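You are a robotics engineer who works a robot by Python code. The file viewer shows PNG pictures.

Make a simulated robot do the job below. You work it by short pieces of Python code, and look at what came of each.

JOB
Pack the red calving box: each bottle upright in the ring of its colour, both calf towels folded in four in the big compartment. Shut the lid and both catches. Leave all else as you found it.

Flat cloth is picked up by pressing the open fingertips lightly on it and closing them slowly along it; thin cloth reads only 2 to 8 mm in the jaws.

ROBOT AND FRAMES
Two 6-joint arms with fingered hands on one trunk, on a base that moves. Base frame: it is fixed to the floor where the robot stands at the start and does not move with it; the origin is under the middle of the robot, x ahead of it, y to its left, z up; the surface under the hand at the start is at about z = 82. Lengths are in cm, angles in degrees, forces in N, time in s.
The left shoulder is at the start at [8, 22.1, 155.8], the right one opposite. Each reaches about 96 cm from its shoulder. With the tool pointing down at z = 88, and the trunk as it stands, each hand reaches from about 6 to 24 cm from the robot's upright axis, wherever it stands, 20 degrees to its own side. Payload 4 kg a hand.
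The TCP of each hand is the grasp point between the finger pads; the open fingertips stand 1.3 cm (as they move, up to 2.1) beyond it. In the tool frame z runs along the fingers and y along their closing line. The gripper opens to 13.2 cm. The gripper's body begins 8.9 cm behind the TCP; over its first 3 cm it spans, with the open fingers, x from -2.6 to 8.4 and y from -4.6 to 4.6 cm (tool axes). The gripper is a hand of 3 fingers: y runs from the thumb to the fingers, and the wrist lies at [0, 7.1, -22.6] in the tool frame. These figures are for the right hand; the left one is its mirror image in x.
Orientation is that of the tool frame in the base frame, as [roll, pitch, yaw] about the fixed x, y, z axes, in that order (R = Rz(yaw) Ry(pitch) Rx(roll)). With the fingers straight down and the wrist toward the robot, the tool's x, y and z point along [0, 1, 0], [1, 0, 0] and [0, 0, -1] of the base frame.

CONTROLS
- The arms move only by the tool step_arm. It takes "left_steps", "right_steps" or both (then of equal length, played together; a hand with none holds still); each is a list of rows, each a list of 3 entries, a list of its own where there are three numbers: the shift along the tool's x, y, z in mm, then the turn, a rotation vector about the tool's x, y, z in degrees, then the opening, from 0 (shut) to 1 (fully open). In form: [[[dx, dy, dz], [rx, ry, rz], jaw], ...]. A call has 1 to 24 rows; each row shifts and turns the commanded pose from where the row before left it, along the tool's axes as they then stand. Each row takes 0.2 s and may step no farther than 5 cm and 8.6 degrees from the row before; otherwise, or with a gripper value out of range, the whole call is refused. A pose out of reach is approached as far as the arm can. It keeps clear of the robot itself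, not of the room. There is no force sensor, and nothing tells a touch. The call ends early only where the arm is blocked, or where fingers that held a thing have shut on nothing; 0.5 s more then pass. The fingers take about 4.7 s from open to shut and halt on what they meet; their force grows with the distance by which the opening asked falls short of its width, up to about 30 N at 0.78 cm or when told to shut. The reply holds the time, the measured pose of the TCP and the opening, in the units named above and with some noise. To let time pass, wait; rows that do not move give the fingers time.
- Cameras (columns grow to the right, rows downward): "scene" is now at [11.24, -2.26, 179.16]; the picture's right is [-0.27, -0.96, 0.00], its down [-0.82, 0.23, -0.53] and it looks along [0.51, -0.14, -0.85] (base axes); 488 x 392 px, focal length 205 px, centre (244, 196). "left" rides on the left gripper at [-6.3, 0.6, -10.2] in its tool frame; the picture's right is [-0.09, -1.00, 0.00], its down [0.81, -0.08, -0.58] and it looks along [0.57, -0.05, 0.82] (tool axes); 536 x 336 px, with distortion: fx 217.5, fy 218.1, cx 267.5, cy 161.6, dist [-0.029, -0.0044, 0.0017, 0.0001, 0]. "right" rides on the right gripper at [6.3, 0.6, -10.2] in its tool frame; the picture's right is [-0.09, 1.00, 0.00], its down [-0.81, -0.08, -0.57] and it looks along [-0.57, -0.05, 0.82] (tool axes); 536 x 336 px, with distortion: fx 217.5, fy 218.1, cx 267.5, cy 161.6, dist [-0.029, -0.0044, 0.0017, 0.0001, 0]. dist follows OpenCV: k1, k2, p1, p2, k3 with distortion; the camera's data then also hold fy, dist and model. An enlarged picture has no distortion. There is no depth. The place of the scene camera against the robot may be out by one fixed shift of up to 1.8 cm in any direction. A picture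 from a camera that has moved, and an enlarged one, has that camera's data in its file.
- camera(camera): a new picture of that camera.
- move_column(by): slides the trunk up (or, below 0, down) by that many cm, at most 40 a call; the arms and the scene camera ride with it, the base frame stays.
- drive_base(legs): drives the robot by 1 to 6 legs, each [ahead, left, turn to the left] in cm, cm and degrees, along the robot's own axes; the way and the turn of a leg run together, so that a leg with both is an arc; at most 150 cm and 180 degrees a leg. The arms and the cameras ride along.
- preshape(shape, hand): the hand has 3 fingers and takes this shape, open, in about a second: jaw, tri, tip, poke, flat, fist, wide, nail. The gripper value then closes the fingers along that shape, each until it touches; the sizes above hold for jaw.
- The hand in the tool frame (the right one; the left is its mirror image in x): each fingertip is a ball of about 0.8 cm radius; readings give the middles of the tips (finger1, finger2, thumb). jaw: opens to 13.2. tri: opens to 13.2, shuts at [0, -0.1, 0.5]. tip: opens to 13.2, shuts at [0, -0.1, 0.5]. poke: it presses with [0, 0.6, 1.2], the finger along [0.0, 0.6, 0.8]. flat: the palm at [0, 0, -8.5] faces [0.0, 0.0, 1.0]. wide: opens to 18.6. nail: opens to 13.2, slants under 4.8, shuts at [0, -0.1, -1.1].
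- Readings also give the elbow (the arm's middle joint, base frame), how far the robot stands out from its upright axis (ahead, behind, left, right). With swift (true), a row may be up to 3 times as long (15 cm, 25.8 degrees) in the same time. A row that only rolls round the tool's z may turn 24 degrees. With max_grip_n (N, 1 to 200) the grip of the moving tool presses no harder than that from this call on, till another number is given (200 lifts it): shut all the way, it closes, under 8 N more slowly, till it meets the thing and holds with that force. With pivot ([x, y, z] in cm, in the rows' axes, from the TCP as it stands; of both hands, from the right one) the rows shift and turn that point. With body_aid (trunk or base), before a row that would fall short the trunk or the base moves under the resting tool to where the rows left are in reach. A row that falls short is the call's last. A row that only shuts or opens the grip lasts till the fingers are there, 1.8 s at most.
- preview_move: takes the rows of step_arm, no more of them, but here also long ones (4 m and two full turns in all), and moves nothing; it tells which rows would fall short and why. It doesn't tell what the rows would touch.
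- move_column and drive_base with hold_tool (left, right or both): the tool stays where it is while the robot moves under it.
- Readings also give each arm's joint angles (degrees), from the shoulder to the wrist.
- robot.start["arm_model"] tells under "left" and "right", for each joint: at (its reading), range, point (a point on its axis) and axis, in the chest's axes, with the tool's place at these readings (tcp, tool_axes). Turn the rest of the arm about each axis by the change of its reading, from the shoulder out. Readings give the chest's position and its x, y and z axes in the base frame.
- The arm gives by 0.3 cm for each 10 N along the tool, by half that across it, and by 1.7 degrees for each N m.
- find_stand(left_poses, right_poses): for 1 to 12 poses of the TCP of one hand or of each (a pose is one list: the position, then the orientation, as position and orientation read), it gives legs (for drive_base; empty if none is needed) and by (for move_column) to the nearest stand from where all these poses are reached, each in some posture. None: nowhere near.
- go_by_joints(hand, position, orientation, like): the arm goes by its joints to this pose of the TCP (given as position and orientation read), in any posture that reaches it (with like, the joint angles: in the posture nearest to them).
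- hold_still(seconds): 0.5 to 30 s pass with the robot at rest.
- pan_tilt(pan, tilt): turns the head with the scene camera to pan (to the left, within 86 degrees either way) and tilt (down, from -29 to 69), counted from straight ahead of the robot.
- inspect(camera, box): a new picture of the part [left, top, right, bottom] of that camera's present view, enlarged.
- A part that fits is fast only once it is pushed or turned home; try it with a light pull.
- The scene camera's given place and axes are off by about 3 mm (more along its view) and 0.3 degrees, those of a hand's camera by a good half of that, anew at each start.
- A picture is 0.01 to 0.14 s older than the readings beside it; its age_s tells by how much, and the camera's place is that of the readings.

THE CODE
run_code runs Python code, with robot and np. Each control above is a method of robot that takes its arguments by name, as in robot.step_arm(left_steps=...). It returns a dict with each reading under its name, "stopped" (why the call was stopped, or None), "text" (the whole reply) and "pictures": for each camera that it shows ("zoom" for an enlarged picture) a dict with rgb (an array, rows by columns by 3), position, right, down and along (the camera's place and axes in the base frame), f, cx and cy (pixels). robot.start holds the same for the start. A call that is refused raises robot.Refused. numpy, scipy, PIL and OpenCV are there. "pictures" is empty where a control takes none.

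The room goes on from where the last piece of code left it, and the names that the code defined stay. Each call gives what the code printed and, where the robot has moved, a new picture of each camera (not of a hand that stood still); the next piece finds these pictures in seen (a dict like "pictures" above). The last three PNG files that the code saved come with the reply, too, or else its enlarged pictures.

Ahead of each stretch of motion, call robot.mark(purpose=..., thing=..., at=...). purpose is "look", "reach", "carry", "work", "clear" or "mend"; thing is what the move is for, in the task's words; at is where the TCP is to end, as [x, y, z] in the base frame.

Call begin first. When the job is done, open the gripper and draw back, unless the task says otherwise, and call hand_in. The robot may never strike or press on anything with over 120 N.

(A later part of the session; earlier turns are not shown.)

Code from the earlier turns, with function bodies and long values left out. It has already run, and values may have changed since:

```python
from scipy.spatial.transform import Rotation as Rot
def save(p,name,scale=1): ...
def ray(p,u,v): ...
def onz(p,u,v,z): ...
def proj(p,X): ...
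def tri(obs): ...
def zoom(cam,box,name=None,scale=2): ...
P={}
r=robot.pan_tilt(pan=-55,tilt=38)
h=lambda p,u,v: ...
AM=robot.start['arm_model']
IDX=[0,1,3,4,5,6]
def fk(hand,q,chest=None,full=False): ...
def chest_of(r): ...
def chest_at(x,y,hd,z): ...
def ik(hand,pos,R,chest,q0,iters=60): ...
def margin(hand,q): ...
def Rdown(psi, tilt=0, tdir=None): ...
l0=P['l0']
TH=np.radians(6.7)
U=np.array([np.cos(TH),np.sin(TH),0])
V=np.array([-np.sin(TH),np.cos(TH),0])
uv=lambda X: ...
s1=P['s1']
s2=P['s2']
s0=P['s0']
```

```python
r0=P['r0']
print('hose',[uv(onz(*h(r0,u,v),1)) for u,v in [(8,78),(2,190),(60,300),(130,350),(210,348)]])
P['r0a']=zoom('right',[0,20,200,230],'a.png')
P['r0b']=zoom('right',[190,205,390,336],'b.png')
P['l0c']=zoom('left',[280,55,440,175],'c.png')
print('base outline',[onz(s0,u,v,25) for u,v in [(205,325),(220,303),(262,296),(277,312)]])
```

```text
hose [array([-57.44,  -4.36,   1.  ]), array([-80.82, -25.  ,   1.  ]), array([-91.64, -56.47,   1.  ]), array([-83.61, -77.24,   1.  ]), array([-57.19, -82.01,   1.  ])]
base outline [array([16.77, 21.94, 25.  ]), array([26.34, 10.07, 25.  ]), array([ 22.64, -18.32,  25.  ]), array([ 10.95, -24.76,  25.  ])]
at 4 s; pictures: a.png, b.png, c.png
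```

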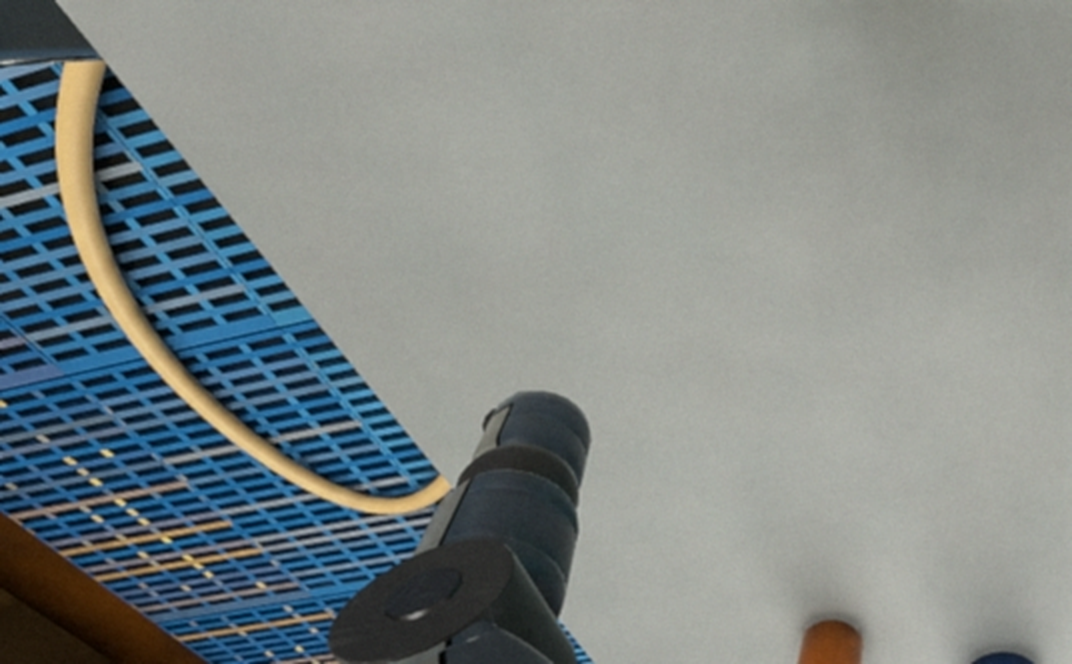

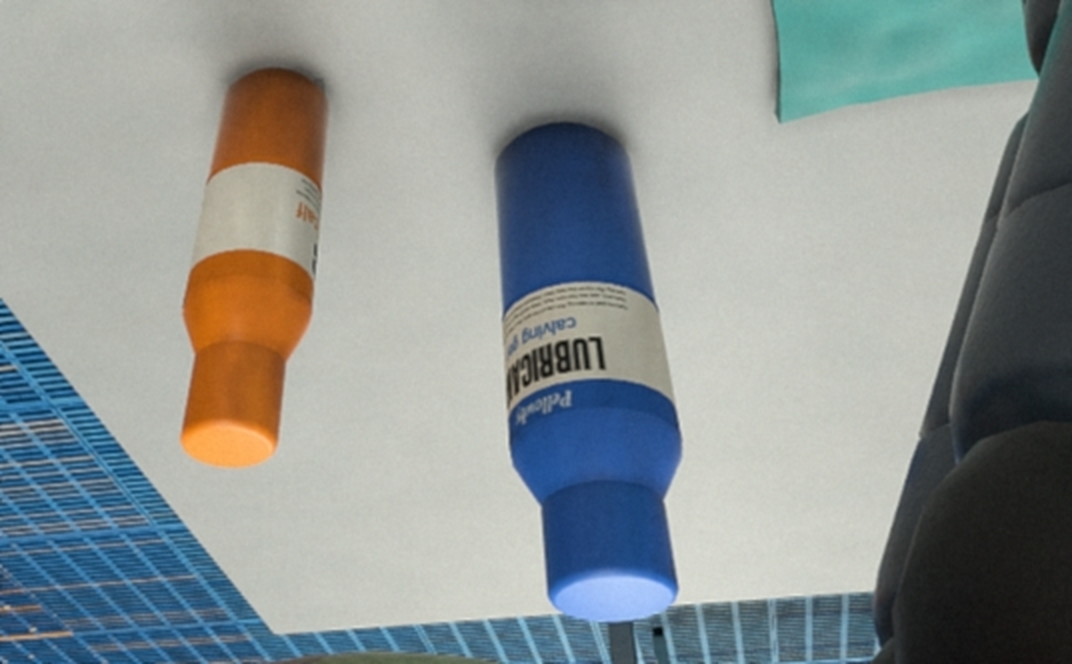

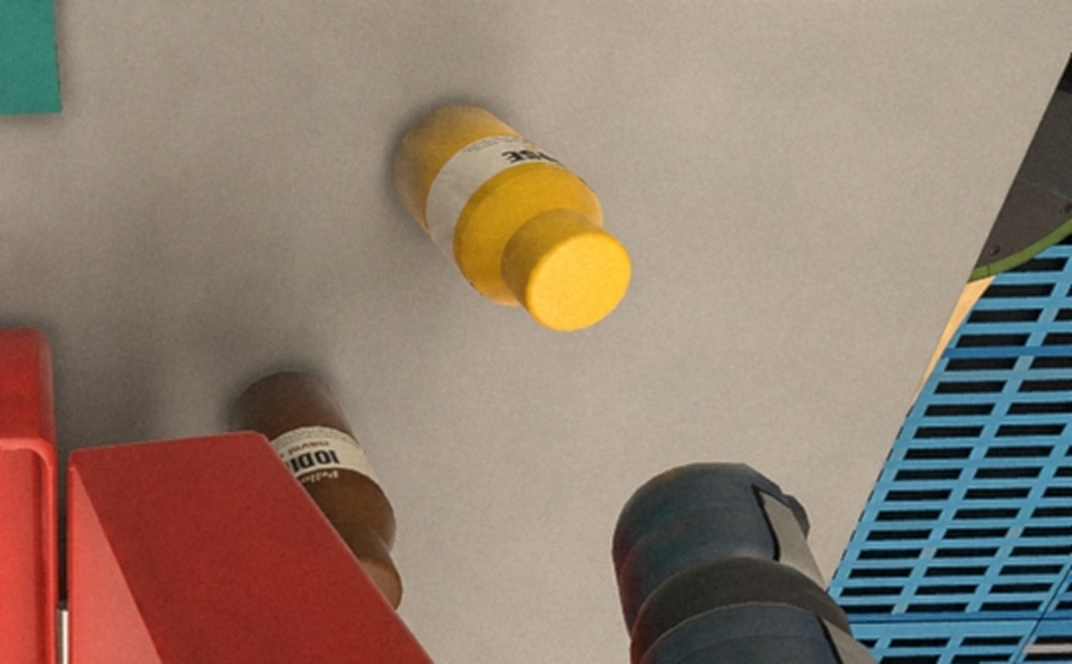

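```python
from scipy.optimize import least_squares
def circ_pts(c,r,n=72):
    a=np.linspace(0,2*np.pi,n,endpoint=False); return np.array(c)+np.stack([r*np.cos(a),r*np.sin(a),0*a],1)
def fit_circle(p,pts,z):
    X=np.array([onz(*h(p,u,v),z) for u,v in pts])
    f=lambda w:np.hypot(X[:,0]-w[0],X[:,1]-w[1])-w[2]
    s=least_squares(f,[*X[:,:2].mean(0),1.5]); return s.x
def axis_fit(p,sideA,sideB):
    # silhouette side points of a vertical cylinder: bearing and angular radius
    o=np.array(p['position'])
    an=lambda pts:np.mean([np.arctan2(*ray(*h(p,u,v))[1][[1,0]]) for u,v in pts])
    a,b=an(sideA),an(sideB); return o,(a+b)/2,abs(a-b)/2
def bottle(p,sideA,sideB,foot,top,zt=82):
    o,b,w=axis_fit(p,sideA,sideB)
    F=onz(*h(p,*foot),zt); dn=np.linalg.norm((F-o)[:2]); D=dn/(1-np.sin(w)); c=o[:2]+D*np.array([np.cos(b),np.sin(b)])
    d=ray(*h(p,*top))[1]; ztop=o[2]+d[2]*D/np.linalg.norm(d[:2])
    return c,round(2*D*np.sin(w),2),round(ztop,2)
print('blue',bottle(P['r0b'],[(497,180),(503,310),(510,430)],[(630,160),(657,300),(680,420)],(562,122),(614,596)))
print('orange',bottle(P['r0b'],[(224,100),(205,185),(185,290)],[(327,110),(322,200),(314,300)],(278,68),(229,443)))
print('yellow',bottle(P['l0c'],[(400,198),(430,238),(468,285)],[(495,115),(540,148),(585,180)],(420,118),(578,281)))
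print('brown',bottle(P['l0c'],[(243,428)],[(330,385),(352,435),(390,505)],(265,377),(370,600)))
s=P['s0a']
print('s yellow',bottle(s,[(445,648),(428,605)],[(508,630),(496,590)],(484,667),(449,563)))
print('s brown',bottle(s,[(276,645),(240,593)],[(337,620),(312,567)],(316,660),(260,551)))
print('s green',bottle(s,[(691,465),(683,408)],[(757,462),(756,402)],(725,488),(716,361)))
print(onz(*h(s,448,447),82.2),onz(*h(P['l0c'],60,111),82.2))
print(onz(*h(P['s0b'],527,424),82.2),onz(*h(P['r0b'],779,122),82.2),onz(*h(P['s2c'],547,375),82.2))
print('lid corner',tri([h(P['l0c'],258,432),h(s,327,512),h(P['s1b'],752,668)]))
```

```text
blue (array([ 62.5 , -47.74]), np.float64(4.64), np.float64(94.35))
orange (array([ 53.27, -43.63]), np.float64(3.47), np.float64(92.26))
yellow (array([52.46,  3.84]), np.float64(3.69), np.float64(92.43))
brown (array([55.71, 12.96]), np.float64(3.39), np.float64(93.78))
s yellow (array([52.76,  4.24]), np.float64(3.67), np.float64(92.52))
s brown (array([55.84, 13.63]), np.float64(3.72), np.float64(93.12))
s green (array([ 60.11, -12.38]), np.float64(4.14), np.float64(93.71))
[65.32  3.64 82.2 ] [65.12  3.32 82.2 ]
[ 69.52 -44.11  82.2 ] [ 69.57 -45.78  82.2 ] [ 69.6  -44.61  82.2 ]
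lid corner (array([58.91, 10.35, 89.79]), [0.38, 0.03, 0.39])
at 4 s; pictures: none, as the robot has not moved
```

```python
from scipy.spatial.transform import Slerp
from scipy.interpolate import PchipInterpolator
S=dict(r)   # last readings
def upd(x):
    global S
    S={**S,**{k:v for k,v in x.items() if k!='pictures'}}; return x
def pose(hand): return np.array(S[hand+'_position'],float),Rot.from_euler('xyz',S[hand+'_orientation'],degrees=True).as_matrix()
JAW={'left':1.0,'right':1.0}
def W(u,v,z): return U*u+V*v+np.array([0,0,z])
def interp(wps,n=None,vmax=4.0,wmax=7.0,ease=True):
    # wps: list of (pos,R,jaw); smooth curve, returns list of poses (without the first)
    Pn=np.array([w[0] for w in wps],float); Rs=Rot.from_matrix([w[1] for w in wps]); J=np.array([w[2] for w in wps],float)
    seg=[max(np.linalg.norm(Pn[i+1]-Pn[i])/vmax,np.degrees((Rs[i].inv()*Rs[i+1]).magnitude())/wmax,0.3) for i in range(len(wps)-1)]
    T=np.r_[0,np.cumsum(seg)]
    fp=PchipInterpolator(T,Pn); fr=Slerp(T,Rs)
    n0=max(1,int(np.ceil(T[-1]))+(1 if ease else 0))
    m=n or n0
    while True:
        w=np.ones(m)
        if ease and m>=3: w[0]=0.6; w[-1]=0.45
        t=np.minimum(np.cumsum(w)/w.sum()*T[-1],T[-1])
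        out=[(fp(x),fr(x).as_matrix(),float(np.interp(x,T,J))) for x in t]
        al=[wps[0]]+out
        if n or all(np.linalg.norm(al[i+1][0]-al[i][0])<4.9 and np.degrees(Rot.from_matrix(al[i][1].T@al[i+1][1]).magnitude())<8.4 for i in range(m)): return out
        m+=1
def rows_of(start,poses):
    p,R=start[:2]; rows=[]
    for q,Q,j in poses:
        rows.append([(R.T@(np.array(q)-p)*10).round(3).tolist(),Rot.from_matrix(R.T@Q).as_rotvec(degrees=True).round(3).tolist(),round(float(np.clip(j,0,1)),4)]); p,R=np.array(q),Q
    return rows
def plan(left=None,right=None,n=None,start=None,**kw):
    w={}
    for hd,x in (('left',left),('right',right)):
        if x is not None: w[hd]=[(start[hd] if start and hd in start else (*pose(hd),JAW[hd]))]+list(x)
    m=n or max(len(interp(x,**kw)) for x in w.values())
    return {hd:(x[0],interp(x,n=m,**kw)) for hd,x in w.items()}
def spheres(hand,q,chest,width=8):
    p,R,pts,axs=fk(hand,q,chest,True); sx=1 if hand=='right' else -1
    out=[]
    for t in np.linspace(0,1,6): out.append(('upper',pts[1]*(1-t)+pts[3]*t,5.5))
    out.append(('elbow',pts[3],7))
    for t in np.linspace(0,1,8): out.append(('fore',pts[3]*(1-t)+pts[5]*t,5))
    out.append(('wrist',pts[5],5.5))
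    for a,rad in [((0,3.5,-18),4.5),((0,0,-13),4.2),((sx*6.3,0.6,-10.2),2.3),((0,3,-9),2.6),((0,-3,-9),2.2),((0,width/4+2.4,-4.5),2.3),((0,-width/4-2.4,-4.5),1.5)]:
        out.append(('hand%s'%(a,),p+R@np.array(a),rad))
    return out
LID=dict(open=True)
def sd_box(X,c,Rb,hs):
    d=np.abs(Rb.T@(X-c))-hs; return np.linalg.norm(np.maximum(d,0))+min(d.max(),0)
RT=np.stack([U,V,[0,0,1]],1)
OBS={'table':(W(68,-20.5,80.5),RT,np.array([33.7,74.6,2])),
     'box':(W(81,25.7,86),RT,np.array([15.3,22.5,3.8])),
     'lid':(W(60.8,25.7,104.3),RT@Rot.from_euler('y',-8,degrees=True).as_matrix(),np.array([3,22.5,15.3]))}
def check(pl,chest=None,q0=None,verbose=True):
    chest=chest or chest_of(S); res={}
    for hd,(st,ps) in pl.items():
        q=np.array(q0[hd] if q0 else S[hd+'_joint angles'],float); worst=0;mg=99;cl={};jump=0;Q=[]
        for i,(p,R,j) in enumerate(ps):
            q2,e=ik(hd,p,R,chest,q); jump=max(jump,np.abs(q2-q).max()); q=q2; Q.append(q); worst=max(worst,e); mg=min(mg,margin(hd,q))
            for nm,c,rad in spheres(hd,q,chest,j*13.2):
                for on,ob in OBS.items():
                    d=sd_box(c,*ob)-rad
                    if on not in cl or d<cl[on][0]: cl[on]=(round(float(d),1),nm,i)
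        if verbose: print(hd,len(ps),'rows ikerr %.2f margin %.0f jump %.0f'%(worst,mg,jump),'q',q.round(0),cl)
        res[hd]=q
    return res
def preview(pl):
    kw={hd+'_steps':rows_of(st,ps)[:24] for hd,(st,ps) in pl.items()}
    print(robot.preview_move(**kw)['text'])
def brief():
    print('t',S['t'],'stopped',S.get('stopped'),'base',S['robot x, y, heading'],'chest z',S['chest position'][2])
    for hd in ('left','right'): print(' ',hd,'uvz',uv(pose(hd)[0]),'ori',S[hd+'_orientation'],'w',S[hd+'_width'],'q',np.round(S[hd+'_joint angles']))
def run(pl,**kw):
    R={hd:rows_of(st,ps) for hd,(st,ps) in pl.items()}; n=len(next(iter(R.values())))
    k=int(np.ceil(n/24)); size=int(np.ceil(n/k))
    for i in range(0,n,size):
        x=upd(robot.step_arm(**{hd+'_steps':R[hd][i:i+size] for hd in R},**kw))
        for hd in R: JAW[hd]=R[hd][i:i+size][-1][2]
        if x['stopped']: print('STOPPED',x['stopped']); break
    for hd,(st,ps) in pl.items():
        p,Q=pose(hd); print(hd,'err',uv(p-ps[-1][0]),'%.1f deg'%np.degrees(Rot.from_matrix(Q.T@ps[-1][1]).magnitude()))
    return x
A0=6.7
brown=np.array([55.7,13.1,92.6]); orange=np.array([53.3,-43.2,91.8])
for psi,t in [(-90,22),(90,45)]:
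  Rb=Rdown(A0+psi,t,A0)
  pl=plan(left=[(W(52,-4,112),Rdown(A0+psi/2,t*0.7,A0),0.7),(brown-Rb[:,2]*9-U*2,Rb,0.45),(brown,Rb,0.45)])
  check(pl)
for psi in [-90,-60,60]:
  Ro=Rdown(A0+psi)
  pl=plan(right=[(np.array([57,-28,102]),Rdown(A0+psi/2),0.7),(orange+[0,0,8],Ro,0.45),(orange,Ro,0.45)])
  check(pl)
print('column',[onz(*h(P['l0'],u,v),z) for u,v in [(950,35),(905,140)] for z in (30,50,70)])
```

```text
left 16 rows ikerr 63.42 margin 0 jump 230 q [ -24.   24.    0.   66. -164.  115. -172.] {'table': (15.6, 'hand(0, -3.885, -4.5)', 15), 'box': (18.4, 'hand(0, 3.885, -4.5)', 15), 'lid': (3.0, 'wrist', 14)}
left 19 rows ikerr 66.45 margin 0 jump 188 q [  -9.    3.    0.   97.   36.  -53. -172.] {'table': (22.3, 'hand(0, 3.885, -4.5)', 18), 'box': (18.3, 'hand(-6.3, 0.6, -10.2)', 18), 'lid': (-2.3, 'hand(0, 0, -13)', 18)}
right 15 rows ikerr 9.37 margin 0 jump 10 q [  31.   28.    0.   50.   31. -104.   53.] {'table': (11.5, 'hand(0, 3.885, -4.5)', 14), 'box': (29.2, 'hand(6.3, 0.6, -10.2)', 0), 'lid': (24.3, 'hand(6.3, 0.6, -10.2)', 0)}
right 11 rows ikerr 11.51 margin 0 jump 13 q [  28.   34.    0.   40.   17. -111.   26.] {'table': (11.5, 'hand(0, 3.885, -4.5)', 10), 'box': (29.7, 'hand(6.3, 0.6, -10.2)', 0), 'lid': (24.6, 'hand(6.3, 0.6, -10.2)', 0)}
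right 13 rows ikerr 8.00 margin 0 jump 10 q [ 17.  21.   0.  63. -40. -89. -81.] {'table': (11.5, 'hand(0, 3.885, -4.5)', 12), 'box': (29.0, 'hand(6.3, 0.6, -10.2)', 0), 'lid': (23.9, 'hand(6.3, 0.6, -10.2)', 0)}
column [array([ -7.69, -11.97,  30.  ]), array([  8.87, -10.49,  50.  ]), array([25.43, -9.01, 70.  ]), array([-9.07,  6.49, 30.  ]), array([ 7.8 ,  3.89, 50.  ]), array([24.66,  1.28, 70.  ])]
at 4 s; pictures: none, as the robot has not moved
```

```python
KZ={}
for hd in ('left','right'):
    q=np.zeros(7); p,R,pts,axs=fk(hd,q,None,True)
    axs=axs/np.maximum(np.linalg.norm(axs,axis=1,keepdims=True),1e-9)
    KZ[hd]=dict(p=p,R=R,pts=pts,axs=axs,wt=R.T@(pts[5]-p))
    print(hd,pts.round(1).tolist(),axs.round(2).tolist(),KZ[hd]['wt'])
def wrap(a): return (a+180)%360-180
def ik_all(hand,pos,R,chest):
    K=KZ[hand]; c,C=chest; w=C.T@(np.array(pos)+R@K['wt']-c); Rc=C.T@R
    s=K['pts'][1]; e0=K['pts'][3]-s; f0=K['pts'][5]-K['pts'][3]
    d=w-s; az=np.degrees(np.arctan2(d[1],d[0])); q1=az*np.sign(K['axs'][0][2])
    L1=np.hypot(e0[0],e0[2]);L2=np.hypot(f0[0],f0[2]);a1=np.degrees(np.arctan2(e0[2],e0[0]));a2=np.degrees(np.arctan2(f0[2],f0[0]))
    D=np.linalg.norm(d); over=D-(L1+L2); D=min(D,L1+L2-1e-6)
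    el=np.degrees(np.arctan2(d[2],np.hypot(d[0],d[1])))
    al=np.degrees(np.arccos(np.clip((L1**2+D**2-L2**2)/(2*L1*D),-1,1))); be=np.degrees(np.arccos(np.clip((L2**2+D**2-L1**2)/(2*L2*D),-1,1)))
    q2=wrap(el-al-a1); q4=wrap(el+be-a2-q2)
    R3=Rot.from_rotvec(K['axs'][0]*np.radians(q1))*Rot.from_rotvec(K['axs'][1]*np.radians(q2))*Rot.from_rotvec(K['axs'][3]*np.radians(q4))
    Rw=R3.as_matrix().T@Rc@K['R'].T
    a5=K['axs'][4];a6=K['axs'][5]-a5*(a5@K['axs'][5]);a6/=np.linalg.norm(a6);B=np.stack([a5,a6,np.cross(a5,a6)],1); sg=np.sign(K['axs'][6]@a5)
    x,y,z=Rot.from_matrix(B.T@Rw@B).as_euler('XYX',degrees=True)
    return [np.array([q1,q2,0,q4,wrap(x+180),-y,wrap(sg*(z+180))]),np.array([q1,q2,0,q4,x,y,wrap(sg*z)])],over
def ik(hand,pos,R,chest,q0=None):
    sols,over=ik_all(hand,pos,R,chest)
    q=sols[0] if q0 is None else min(sols,key=lambda s:np.abs(s-q0).sum())
    return q,max(over,0)
for hd in ('left','right'):
    print(ik(hd,*pose(hd),chest_of(S)),S[hd+'_joint angles'])
ch=chest_of(S)
print('brown, left')
for t in (22,45,60):
  for psi in (-120,-90,60,90,120):
    q,o=ik('left',brown,Rdown(A0+psi,t,A0),ch); print(t,psi,q.round(0),round(o,1),round(margin('left',q)))
print('brown, right')
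for t in (25,45,60):
  for psi in (-90,90):
    q,o=ik('right',brown,Rdown(A0+psi,t,A0),ch); print(t,psi,q.round(0),round(o,1),round(margin('right',q)))
print('orange right')
for psi in range(-180,180,30):
    q,o=ik('right',orange,Rdown(psi),ch); print(psi,q.round(0),round(o,1),round(margin('right',q)))
```

```text
left [[7.4, 22.2, 10.4], [7.4, 22.2, 0.0], [7.4, 22.2, -11.2], [11.3, 22.2, -37.5], [7.6, 22.2, -48.4], [7.7, 22.1, -71.7], [7.7, 22.1, -78.7]] [[-0.0, 0.0, 1.0], [-0.0, -1.0, 0.0], [0.0, 0.0, 0.0], [-0.0, -1.0, 0.0], [-0.0, 0.0, 1.0], [-0.0, -1.0, 0.0], [-0.0, 0.0, 1.0]] [  0.01   7.07 -22.56]
right [[7.4, -22.0, 10.4], [7.4, -22.0, 0.1], [7.4, -22.0, -11.2], [11.3, -22.0, -37.4], [7.6, -22.0, -48.4], [7.7, -22.0, -71.6], [7.7, -22.0, -78.6]] [[0.0, -0.0, -1.0], [-0.0, -1.0, 0.0], [0.0, 0.0, 0.0], [-0.0, -1.0, 0.0], [0.0, -0.0, -1.0], [-0.0, -1.0, 0.0], [0.0, -0.0, -1.0]] [ -0.     7.07 -22.56]
(array([ -17.83,   65.68,    0.  ,   12.14,   12.53, -116.01,   19.37]), np.float64(0.5630012288529826)) [-17.9, 66.2, 0.0, 11.3, 12.5, -115.5, 19.4]
(array([   0.17,   40.79,    0.  ,   33.1 ,   -0.03, -113.99,   -0.2 ]), 0) [0.1, 38.8, 0.0, 37.3, 0.0, -116.0, 0.0]
brown, left
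22 -120 [-24.   4.   0.  81. -54. -75. -72.] 0 40
22 -90 [-23.   9.   0.  77. -44. -91. -51.] 0 24
22 60 [ -5.   6.   0.  83.  33. -84.  63.] 0 31
22 90 [ -4.   1.   0.  87.  40. -65.  83.] 0 50
22 120 [ -7.  -3.   0.  90.  37. -43. 109.] 0 57
45 -120 [-30.  -2.   0.  78. -76. -69. -41.] 0 46
45 -90 [-29.   1.   0.  79. -58. -80. -27.] 0 35
45 60 [ -8.  -5.   0.  90.  33. -59.  50.] 0 56
45 90 [ -7.  -8.   0.  89.  50. -40.  59.] 0 58
45 120 [-10. -10.   0.  86.  76. -19.  59.] 0 56
60 -120 [-33.  -2.   0.  68. -91. -72. -18.] 0 43
60 -90 [-32.  -1.   0.  73. -70. -77.  -6.] 0 38
60 60 [-10. -10.   0.  87.  38. -40.  36.] 0 56
60 90 [ -9. -11.   0.  83.  76. -27.  24.] 0 55
60 120 [-12. -11.   0.  77. 138. -24. -11.] 0 26
brown, right
25 -90 [-35.  16.   0.  67.  34. -48.  94.] 0 65
25 90 [-48.  34.   0.  39. -44. -88. -32.] 0 27
45 -90 [-39.   8.   0.  70.  35. -27.  80.] 0 68
45 90 [-52.  26.   0.  43. -57. -83. -13.] 0 32
60 -90 [-41.   6.   0.  64.  71.  -9.  36.] 0 62
60 90 [-55.  28.   0.  32. -69. -81.   9.] 0 30
orange right
-180 [ 29.   9.   0.  79.  23. -54. 143.] 0 29
-150 [ 32.  13.   0.  73.  37. -70. 110.] 0 45
-120 [ 33.  20.   0.  64.  40. -87.  84.] 0 28
-90 [  32.   27.    0.   53.   34. -101.   59.] 0 14
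-60 [  29.   33.    0.   42.   21. -110.   32.] 0 5
-30 [  26.   37.    0.   36.    3. -113.    5.] 0 2
0 [  22.   35.    0.   39.  -15. -112.  -23.] 0 3
30 [  19.   29.    0.   49.  -30. -105.  -50.] 0 10
60 [ 17.  22.   0.  60. -39. -93. -75.] 0 22
90 [  17.   15.    0.   70.  -39.  -76. -101.] 0 39
120 [  20.   10.    0.   77.  -29.  -59. -131.] 0 41
150 [  24.    8.    0.   80.   -5.  -49. -172.] 0 0
at 4 s; pictures: none, as the robot has not moved
```

```python
Rb=Rdown(A0-104,25,A0-7)
brown=np.array([55.7,13.1,92.2]); gb=brown-Rb[:,2]*0.9
Ro=Rdown(A0+70); orange=np.array([53.3,-43.2,92.0])
pl=plan(left=[(W(58,-8,110),Rdown(A0-35,18,A0),0.5),(W(50,-2,104),Rdown(A0-85,25,A0),0.42),(gb-Rb[:,2]*6.5-U*0.7,Rb,0.42)],
        right=[(np.array([58,-29,99.5]),Rdown(A0+22,8,A0),0.5),(orange+[0,0,7],Ro,0.42)])
check(pl); preview(pl)
```

```text
left 16 rows ikerr 0.00 margin -19 jump 19 q [-25.  -2.   0.  99. -48. -90. -66.] {'table': (18.0, 'hand(0, 3.7859999999999996, -4.5)', 15), 'box': (17.6, 'hand(0, -3.7859999999999996, -4.5)', 15), 'lid': (4.3, 'hand(0, -3.7859999999999996, -4.5)', 15)}
right 16 rows ikerr 0.00 margin -8 jump 9 q [ 17.  17.   0.  80. -40. -93. -97.] {'table': (14.8, 'hand(0, 5.5268965117601025, -4.5)', 0), 'box': (29.5, 'hand(6.3, 0.6, -10.2)', 0), 'lid': (24.3, 'hand(6.3, 0.6, -10.2)', 0)}
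left hand would fall short: row 1, 2, 3, 4, 5, 6, 7, 8, 9, 10, 11, 12, 13, 14, 15, 16 (row 1: joint 3 at its end (1 is at the shoulder); short by 0.9 cm and 3.0 degrees; another posture of the arm reaches the last pose; with body_aid the robot looks for a place from which the rows are in reach)
right hand would fall short: row 1, 2, 3, 4, 5, 6, 7, 8, 9, 10, 11, 12, 13, 14, 15, 16 (row 1: joint 5 at its end (1 is at the shoulder); short by 1.0 cm and 3.0 degrees; another posture of the arm reaches the last pose; with body_aid the robot looks for a place from which the rows are in reach)
left fingertips at the last pose, as now bent (base frame): [[49.7, 6.0, 97.8], [51.9, 5.7, 98.8], [52.5, 20.6, 99.1]]
right fingertips at the last pose, as now bent (base frame): [[53.6, -35.6, 98.7], [55.9, -36.2, 98.7], [51.3, -50.4, 98.8]]
at 4 s; pictures: scene
```

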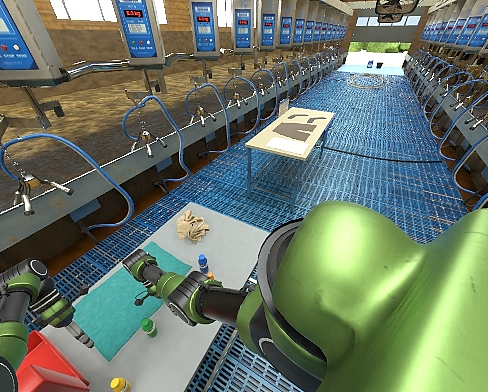

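```python
def jinterp(hd,wps,n=None,chest=None,q0=None,vmax=4.2,wmax=7.5):
    chest=chest or chest_of(S)
    qs=[np.array(S[hd+'_joint angles'] if q0 is None else q0,float)]
    for w in wps[1:]: qs.append(ik(hd,w[0],w[1],chest,qs[-1])[0])
    qs=np.array(qs); F=[fk(hd,q,chest) for q in qs]
    dP=np.array([w[0]-f[0] for w,f in zip(wps,F)]); dR=np.array([Rot.from_matrix(w[1]@f[1].T).as_rotvec() for w,f in zip(wps,F)])
    T=np.r_[0,np.cumsum([max(np.abs(qs[i+1]-qs[i]).max(),1) for i in range(len(qs)-1)])]
    fq=PchipInterpolator(T,qs); fP=PchipInterpolator(T,dP); fR=PchipInterpolator(T,dR); J=[w[2] for w in wps]
    def at(t):
        p,R=fk(hd,fq(t),chest); return p+fP(t),Rot.from_rotvec(fR(t)).as_matrix()@R,float(np.interp(t,T,J))
    ts=np.linspace(0,T[-1],120); A=[at(t) for t in ts]
    c=np.r_[0,np.cumsum([max(np.linalg.norm(A[i+1][0]-A[i][0])/vmax,np.degrees(Rot.from_matrix(A[i][1].T@A[i+1][1]).magnitude())/wmax,np.abs(fq(ts[i+1])-fq(ts[i])).max()/12,1e-6) for i in range(119)])]
    m=n or int(np.ceil(c[-1]))+1
    w=np.ones(m); 
    if m>=3: w[0]=0.6; w[-1]=0.45
    return [at(np.interp(x,c,ts)) for x in np.cumsum(w)/w.sum()*c[-1]]
def jplan(left=None,right=None,n=None,**kw):
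    w={hd:[(*pose(hd),JAW[hd])]+list(x) for hd,x in (('left',left),('right',right)) if x is not None}
    m=n or max(len(jinterp(hd,x,**kw)) for hd,x in w.items())
    return {hd:(x[0],jinterp(hd,x,n=m,**kw)) for hd,x in w.items()}
def show(pl,step=2):
    for hd,(st,ps) in pl.items(): print(hd,[uv(p[0]).round(0).tolist() for p in ps[::step]])
pl=jplan(left=[(gb-Rb[:,2]*6.5-U*0.7,Rb,0.42)],right=[(np.array([57,-33,99.5]),Rdown(A0+35,8,A0),0.5),(orange+[0,0,7],Ro,0.42)])
check(pl); show(pl); preview(pl)
```

```text
left 15 rows ikerr 0.52 margin 2 jump 9 q [-25.  -2.   0.  99. -48. -90. -66.] {'table': (15.2, 'hand(0, -4.3869527613646175, -4.5)', 9), 'box': (9.8, 'hand(0, -4.522217893677849, -4.5)', 8), 'lid': (-1.8, 'hand(0, 0, -13)', 9)}
right 15 rows ikerr 0.00 margin -0 jump 8 q [ 17.  17.   0.  80. -40. -93. -97.] {'table': (14.4, 'hand(0, 5.60056361089225, -4.5)', 0), 'box': (29.2, 'hand(6.3, 0.6, -10.2)', 0), 'lid': (24.4, 'hand(6.3, 0.6, -10.2)', 0)}
left [[67.0, -7.0, 109.0], [67.0, -7.0, 104.0], [67.0, -6.0, 100.0], [65.0, -5.0, 98.0], [63.0, -2.0, 96.0], [60.0, 0.0, 96.0], [56.0, 4.0, 97.0], [53.0, 7.0, 99.0]]
right [[57.0, -30.0, 94.0], [58.0, -32.0, 96.0], [57.0, -35.0, 98.0], [55.0, -38.0, 99.0], [52.0, -40.0, 99.0], [50.0, -43.0, 99.0], [48.0, -47.0, 99.0], [48.0, -49.0, 99.0]]
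right hand would fall short: row 3, 4, 5, 6, 7, 8, 9, 10, 11, 12, 14 (row 3: joint 5 at its end (1 is at the shoulder); short by 1.6 cm and 6.0 degrees; another posture of the arm reaches the last pose; with body_aid the robot looks for a place from which the rows are in reach)
left fingertips at the last pose, as now bent (base frame): [[49.8, 6.0, 97.7], [51.9, 5.7, 98.8], [52.5, 20.6, 99.1]]
right fingertips at the last pose, as now bent (base frame): [[53.6, -35.7, 98.7], [56.0, -36.2, 98.7], [51.4, -50.4, 98.8]]
at 4 s; pictures: scene
```

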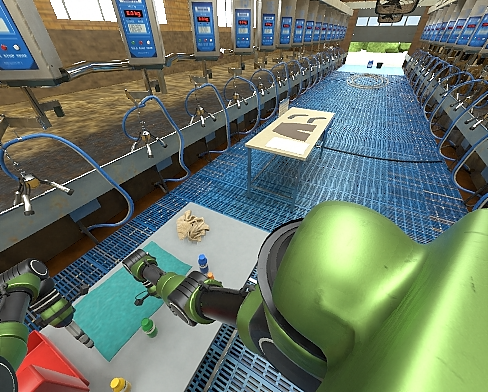

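```python
pl=jplan(left=[(W(55,-7,103),Rdown(A0-68,30,A0-15),0.42),(gb-Rb[:,2]*6.5-U*0.7,Rb,0.42)],right=[(np.array([61,-31,100]),Rdown(A0+25,20,A0-10),0.42),(orange+[0,0,7],Ro,0.42)])
check(pl); show(pl); preview(pl)
for hd in pl: print([ik(hd,p[0],p[1],chest_of(S))[0][5].round() for p in pl[hd][1]])
```

```text
left 16 rows ikerr 0.47 margin 1 jump 17 q [-25.  -2.   0.  99. -48. -90. -66.] {'table': (18.0, 'hand(0, 3.7859999999999996, -4.5)', 15), 'box': (17.6, 'hand(0, -3.7859999999999996, -4.5)', 15), 'lid': (4.3, 'hand(0, -3.7859999999999996, -4.5)', 15)}
right 16 rows ikerr 0.00 margin 1 jump 8 q [ 17.  17.   0.  80. -40. -93. -97.] {'table': (14.4, 'hand(0, 5.557991555224321, -4.5)', 0), 'box': (29.2, 'hand(6.3, 0.6, -10.2)', 0), 'lid': (24.4, 'hand(6.3, 0.6, -10.2)', 0)}
left [[66.0, -8.0, 109.0], [66.0, -12.0, 107.0], [64.0, -14.0, 106.0], [61.0, -14.0, 106.0], [57.0, -10.0, 104.0], [54.0, -5.0, 102.0], [53.0, 0.0, 101.0], [53.0, 6.0, 99.0]]
right [[58.0, -30.0, 94.0], [59.0, -32.0, 96.0], [59.0, -35.0, 99.0], [57.0, -38.0, 100.0], [55.0, -40.0, 99.0], [53.0, -43.0, 99.0], [51.0, -46.0, 99.0], [48.0, -48.0, 99.0]]
left hand would fall short: row 4, 5, 6, 7, 8, 9, 10, 11, 12, 13, 14, 15, 16 (row 4: joint 5 at its end (1 is at the shoulder); short by 1.6 cm and 7.0 degrees; another posture of the arm reaches the last pose; with body_aid the robot looks for a place from which the rows are in reach)
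left fingertips at the last pose, as now bent (base frame): [[49.7, 6.0, 97.8], [51.9, 5.7, 98.8], [52.5, 20.6, 99.1]]
right fingertips at the last pose, as now bent (base frame): [[53.6, -35.7, 98.7], [56.0, -36.2, 98.7], [51.4, -50.4, 98.8]]
[np.float64(-113.0), np.float64(-109.0), np.float64(-114.0), np.float64(-114.0), np.float64(-114.0), np.float64(-114.0), np.float64(-114.0), np.float64(-114.0), np.float64(-113.0), np.float64(-112.0), np.float64(-110.0), np.float64(-107.0), np.float64(-102.0), np.float64(-97.0), np.float64(-92.0), np.float64(-90.0)]
[np.float64(-114.0), np.float64(-114.0), np.float64(-114.0), np.float64(-113.0), np.float64(-113.0), np.float64(-112.0), np.float64(-110.0), np.float64(-109.0), np.float64(-107.0), np.float64(-105.0), np.float64(-103.0), np.float64(-101.0), np.float64(-99.0), np.float64(-97.0), np.float64(-94.0), np.float64(-93.0)]
at 4 s; pictures: scene
```

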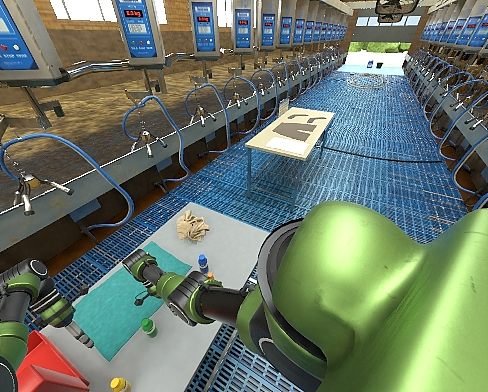

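```python
pl=jplan(left=[(W(60,-7,104),Rdown(A0-68,40,A0-15),0.42),(W(52,-1,101),Rdown(A0-95,30,A0-10),0.42),(gb-Rb[:,2]*6.5-U*0.7,Rb,0.42)],right=[(np.array([61,-31,100]),Rdown(A0+25,20,A0-10),0.42),(orange+[0,0,7],Ro,0.42)])
check(pl); show(pl)
def pv(pl):
    kw={hd+'_steps':rows_of(st,ps)[:24] for hd,(st,ps) in pl.items()}
    t=robot.preview_move(**kw)['text']; bad=[l for l in t.split('\n') if 'short' in l and 'would fall' in l]
    print(bad if bad else 'preview ok'); return not bad
if pv(pl):
    robot.mark(purpose='reach',thing='brown and orange bottles',at=gb.tolist())
    upd(robot.pan_tilt(pan=-8,tilt=60))
    run(pl); brief(); print(S['left_fingertips'],S['right_fingertips'])
    P['l1']=zoom('left',[150,60,390,290],'a.png',2); P['r1']=zoom('right',[150,60,390,290],'b.png',2)
```

```text
left 18 rows ikerr 0.47 margin 3 jump 17 q [-25.  -2.   0.  99. -48. -90. -66.] {'table': (18.0, 'hand(0, 3.7859999999999996, -4.5)', 17), 'box': (17.6, 'hand(0, -3.7859999999999996, -4.5)', 17), 'lid': (3.8, 'hand(0, -3.7859999999999996, -4.5)', 12)}
right 18 rows ikerr 0.00 margin 1 jump 7 q [ 17.  17.   0.  80. -40. -93. -97.] {'table': (14.4, 'hand(0, 5.574704537412306, -4.5)', 0), 'box': (29.1, 'hand(6.3, 0.6, -10.2)', 0), 'lid': (24.4, 'hand(6.3, 0.6, -10.2)', 0)}
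left [[67.0, -7.0, 109.0], [69.0, -9.0, 107.0], [69.0, -10.0, 106.0], [67.0, -10.0, 105.0], [64.0, -9.0, 105.0], [60.0, -7.0, 104.0], [56.0, -4.0, 103.0], [52.0, -1.0, 101.0], [53.0, 5.0, 99.0]]
right [[58.0, -30.0, 94.0], [59.0, -32.0, 96.0], [59.0, -34.0, 98.0], [58.0, -37.0, 100.0], [56.0, -39.0, 100.0], [54.0, -41.0, 99.0], [52.0, -43.0, 99.0], [50.0, -46.0, 99.0], [48.0, -49.0, 99.0]]
preview ok
left err [-0.32  0.13  0.11] 0.4 deg
right err [-0.11 -0.04  0.09] 0.1 deg
t 9.4 stopped None base [-0.42, 0.17, 0.1] chest z 155.84
  left uvz [52.72  7.03 99.02] ori [-176.7, -25.2, -7.9] w 5.6 q [-26.  -3.   0. 100. -48. -90. -66.]
  right uvz [ 47.79 -49.16  99.09] ori [-180.0, 0.1, 166.7] w 5.39 q [ 17.  16.   0.  81. -40. -93. -98.]
[[-1.14, 3.64, 0.52], [1.26, 3.64, 0.5], [0.03, -3.71, 0.37]] [[1.21, 3.52, 0.63], [-1.24, 3.47, 0.56], [0.04, -3.67, 0.35]]
at 9 s; pictures: scene, right, left, a.png, b.png
```

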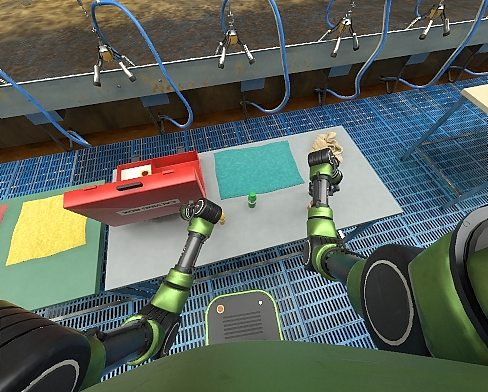

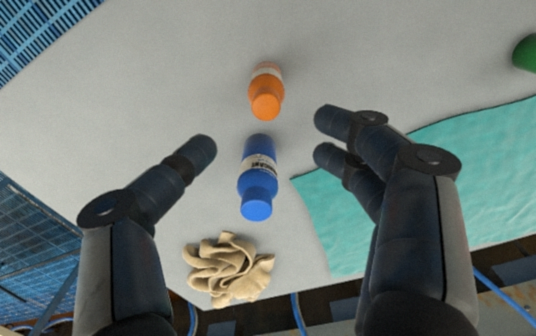

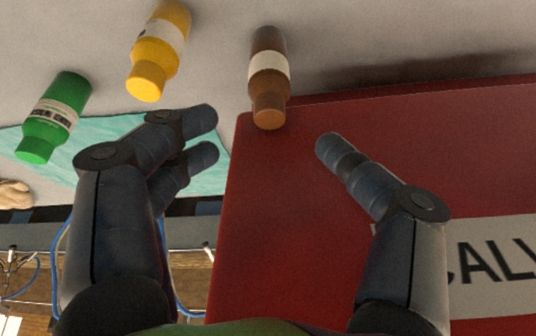

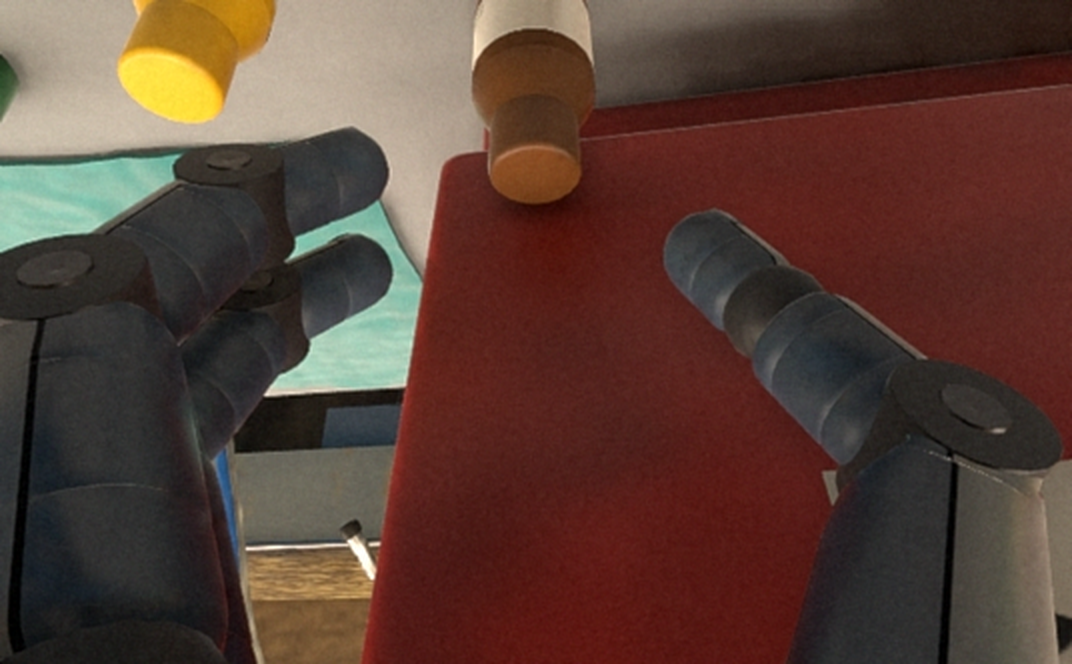

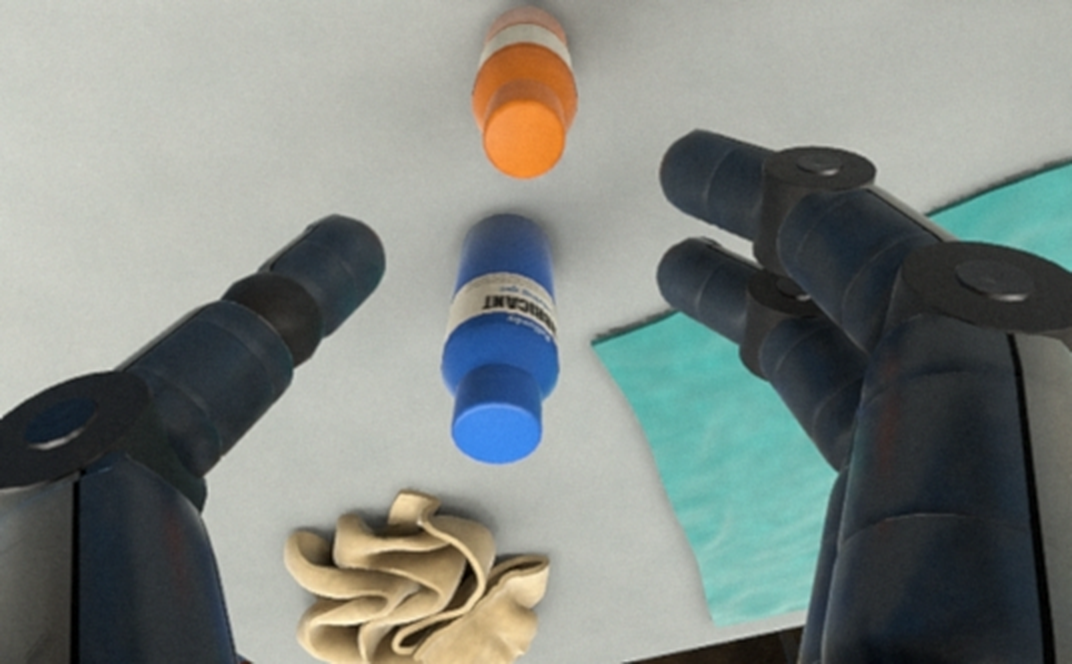

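```python
P['l1f']=seen['left'];P['r1f']=seen['right'];P['s3']=seen['scene']
print('orange',tri([h(P['r1'],524,142),h(P['r0b'],229,443)]))
print('blue',tri([h(P['r1'],497,432),h(P['r0b'],614,596)]))
print('yellow',tri([h(P['l1'],172,84),h(P['l0c'],578,281)]))
print('brown',tri([h(P['l1'],535,174),h(P['s0a'],260,551)]))
print('green',tri([(P['l1f'],32,157),h(P['s0a'],716,361)]))
print('teal corner',tri([h(P['r1'],591,344),h(P['r0b'],779,122)]))
print('lid corner',tri([h(P['l1'],445,158),h(P['l0c'],258,432)]))
P['l1b']=zoom('left',[200,10,340,140],'a.png',2)
P['s3a']=zoom('scene',[200,120,360,230],'b.png',2)
P['r1b']=zoom('right',[160,215,300,320],'c.png',2)
for nm,p,pts,z in [('orange',P['r1'],[(484,142),(564,142),(524,107),(524,178)],92.4),('blue',P['r1'],[(452,428),(542,436),(497,401),(497,463)],94.4),('brown',P['l1'],[(490,176),(580,172),(535,144),(535,204)],93.4)]:
    print(nm,fit_circle(p,pts,z))
```

```text
orange (array([ 53.38, -43.42,  92.37]), [0.04, 0.04])
blue (array([ 62.43, -47.5 ,  94.4 ]), [0.04, 0.04])
yellow (array([52.6 ,  3.78, 92.66]), [0.03, 0.03])
brown (array([55.58, 13.37, 93.6 ]), [0.1, 0.1])
green (array([ 59.98, -12.33,  93.8 ]), [0.09, 0.09])
teal corner (array([ 69.3 , -44.98,  82.76]), [0.04, 0.04])
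lid corner (array([58.8 ,  9.93, 89.89]), [0.01, 0.01])
orange [ 53.46 -43.45   1.1 ]
blue [ 62.44 -47.5    1.58]
brown [55.83 13.27  1.35]
at 9 s; pictures: a.png, b.png, c.png
```

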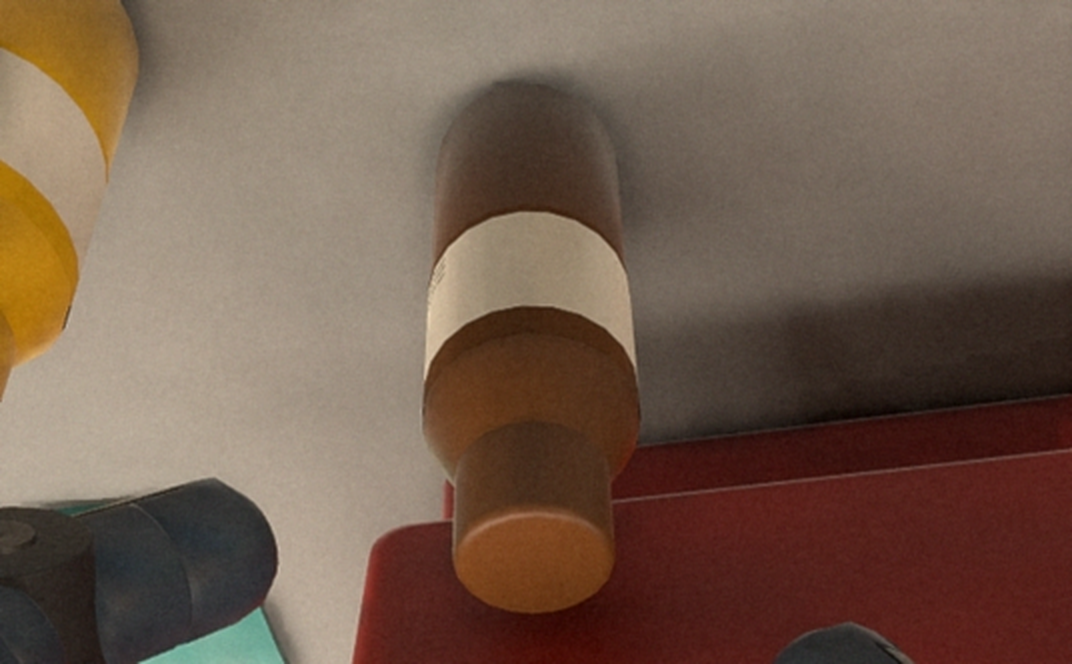

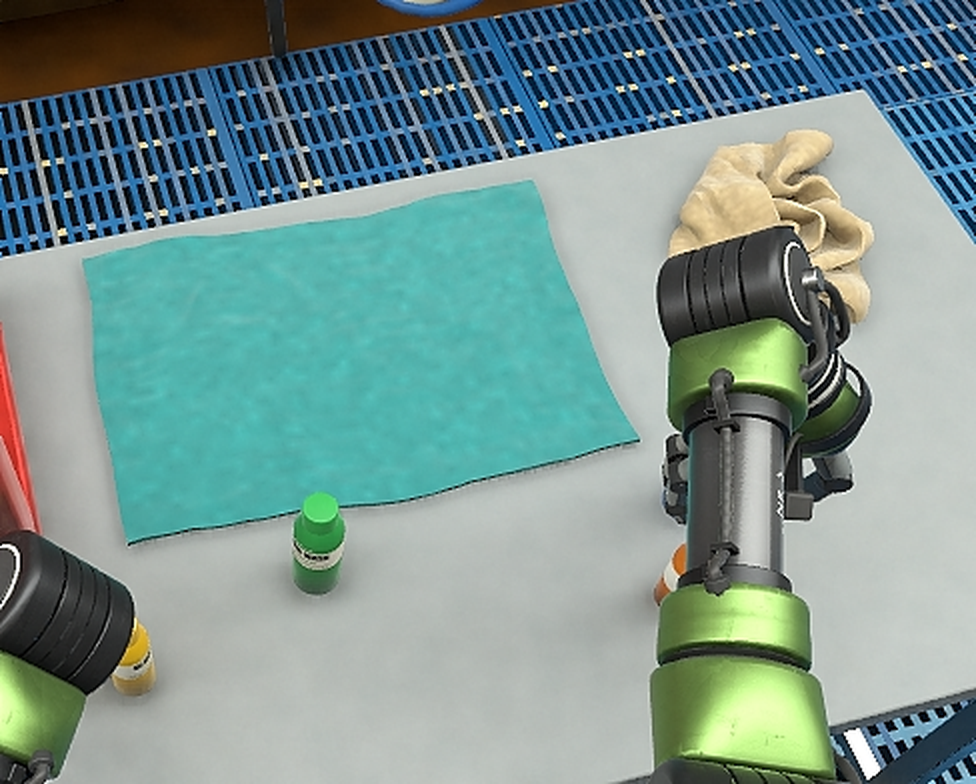

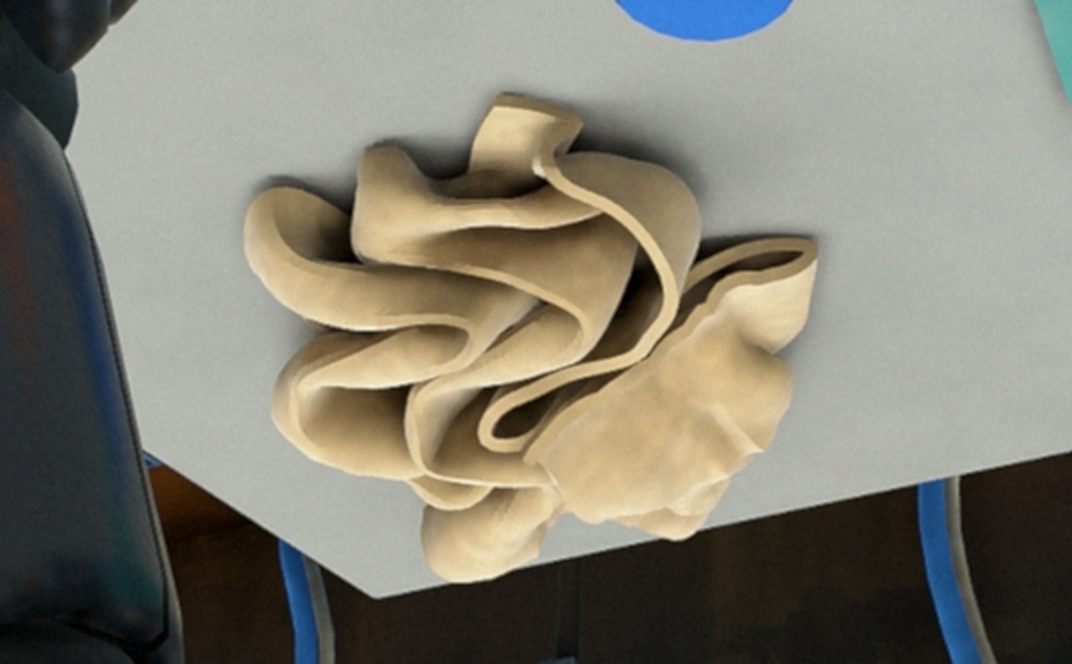

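```python
ZT=82.25
print(bottle(P['l1b'],[(437,190),(428,320),(423,410)],[(618,170),(631,290),(639,400)],(522,81),(534,563),ZT))
brown=np.array([55.58,13.35,92.3]); orange=np.array([53.4,-43.43,91.15])
gb=brown-Rb[:,2]*0.5-Rb[:,1]*0.1; go=orange-Ro[:,2]*0.5-Ro[:,1]*0.15
robot.mark(purpose='reach',thing='brown and orange bottles',at=gb.tolist())
pl=plan(left=[(gb,Rb,0.33)],right=[(go,Ro,0.3)],vmax=2.0)
check(pl); run(pl)
def grip(n=None,rows=2,**kw):
    st={hd+'_steps':[[[0,0,0],[0,0,0],j]]*rows for hd,j in kw.items()}
    if n: st['max_grip_n']=n
    x=upd(robot.step_arm(**st))
    for hd,j in kw.items(): JAW[hd]=j
    print('grip',{hd:S[hd+'_width'] for hd in kw},x['stopped']); return x
grip(15,left=0,right=0); brief(); print(S['left_fingertips'],S['right_fingertips'])
P['l2']=zoom('left',[170,40,370,240],'a.png',2); P['r2']=zoom('right',[170,40,370,240],'b.png',2)
```

```text
(array([55.87, 13.3 ]), np.float64(4.02), np.float64(93.33))
left 5 rows ikerr 0.00 margin 26 jump 4 q [-23.   4.   0.  82. -49. -81. -60.] {'table': (11.8, 'hand(0, 3.489, -4.5)', 4), 'box': (11.0, 'hand(0, -3.489, -4.5)', 4), 'lid': (1.8, 'hand(0, -3.489, -4.5)', 4)}
right 5 rows ikerr 0.00 margin 23 jump 4 q [ 17.  19.   0.  65. -40. -83. -89.] {'table': (11.4, 'hand(0, 3.3899999999999997, -4.5)', 4), 'box': (48.8, 'wrist', 4), 'lid': (39.2, 'fore', 1)}
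left err [-0.14  0.1   0.  ] 0.2 deg
right err [-0.1   0.11  0.09] 0.1 deg
grip {'left': 0.0, 'right': 1.47} None
t 14.3 stopped None base [-0.42, 0.17, 0.1] chest z 155.84
  left uvz [56.45  6.92 92.79] ori [-176.7, -24.6, -8.0] w 0.0 q [-23.   3.   0.  84. -48. -81. -60.]
  right uvz [ 47.82 -49.41  91.72] ori [-180.0, 0.1, 166.8] w 1.47 q [ 17.  18.   0.  67. -40. -83. -90.]
[[-1.2, 0.35, 0.42], [1.17, 0.46, 0.36], [0.0, -0.28, 0.2]] [[1.2, 1.38, 0.48], [-1.14, 1.63, 0.61], [0.04, -1.46, 0.36]]
at 14 s; pictures: scene, right, left, a.png, b.png
```

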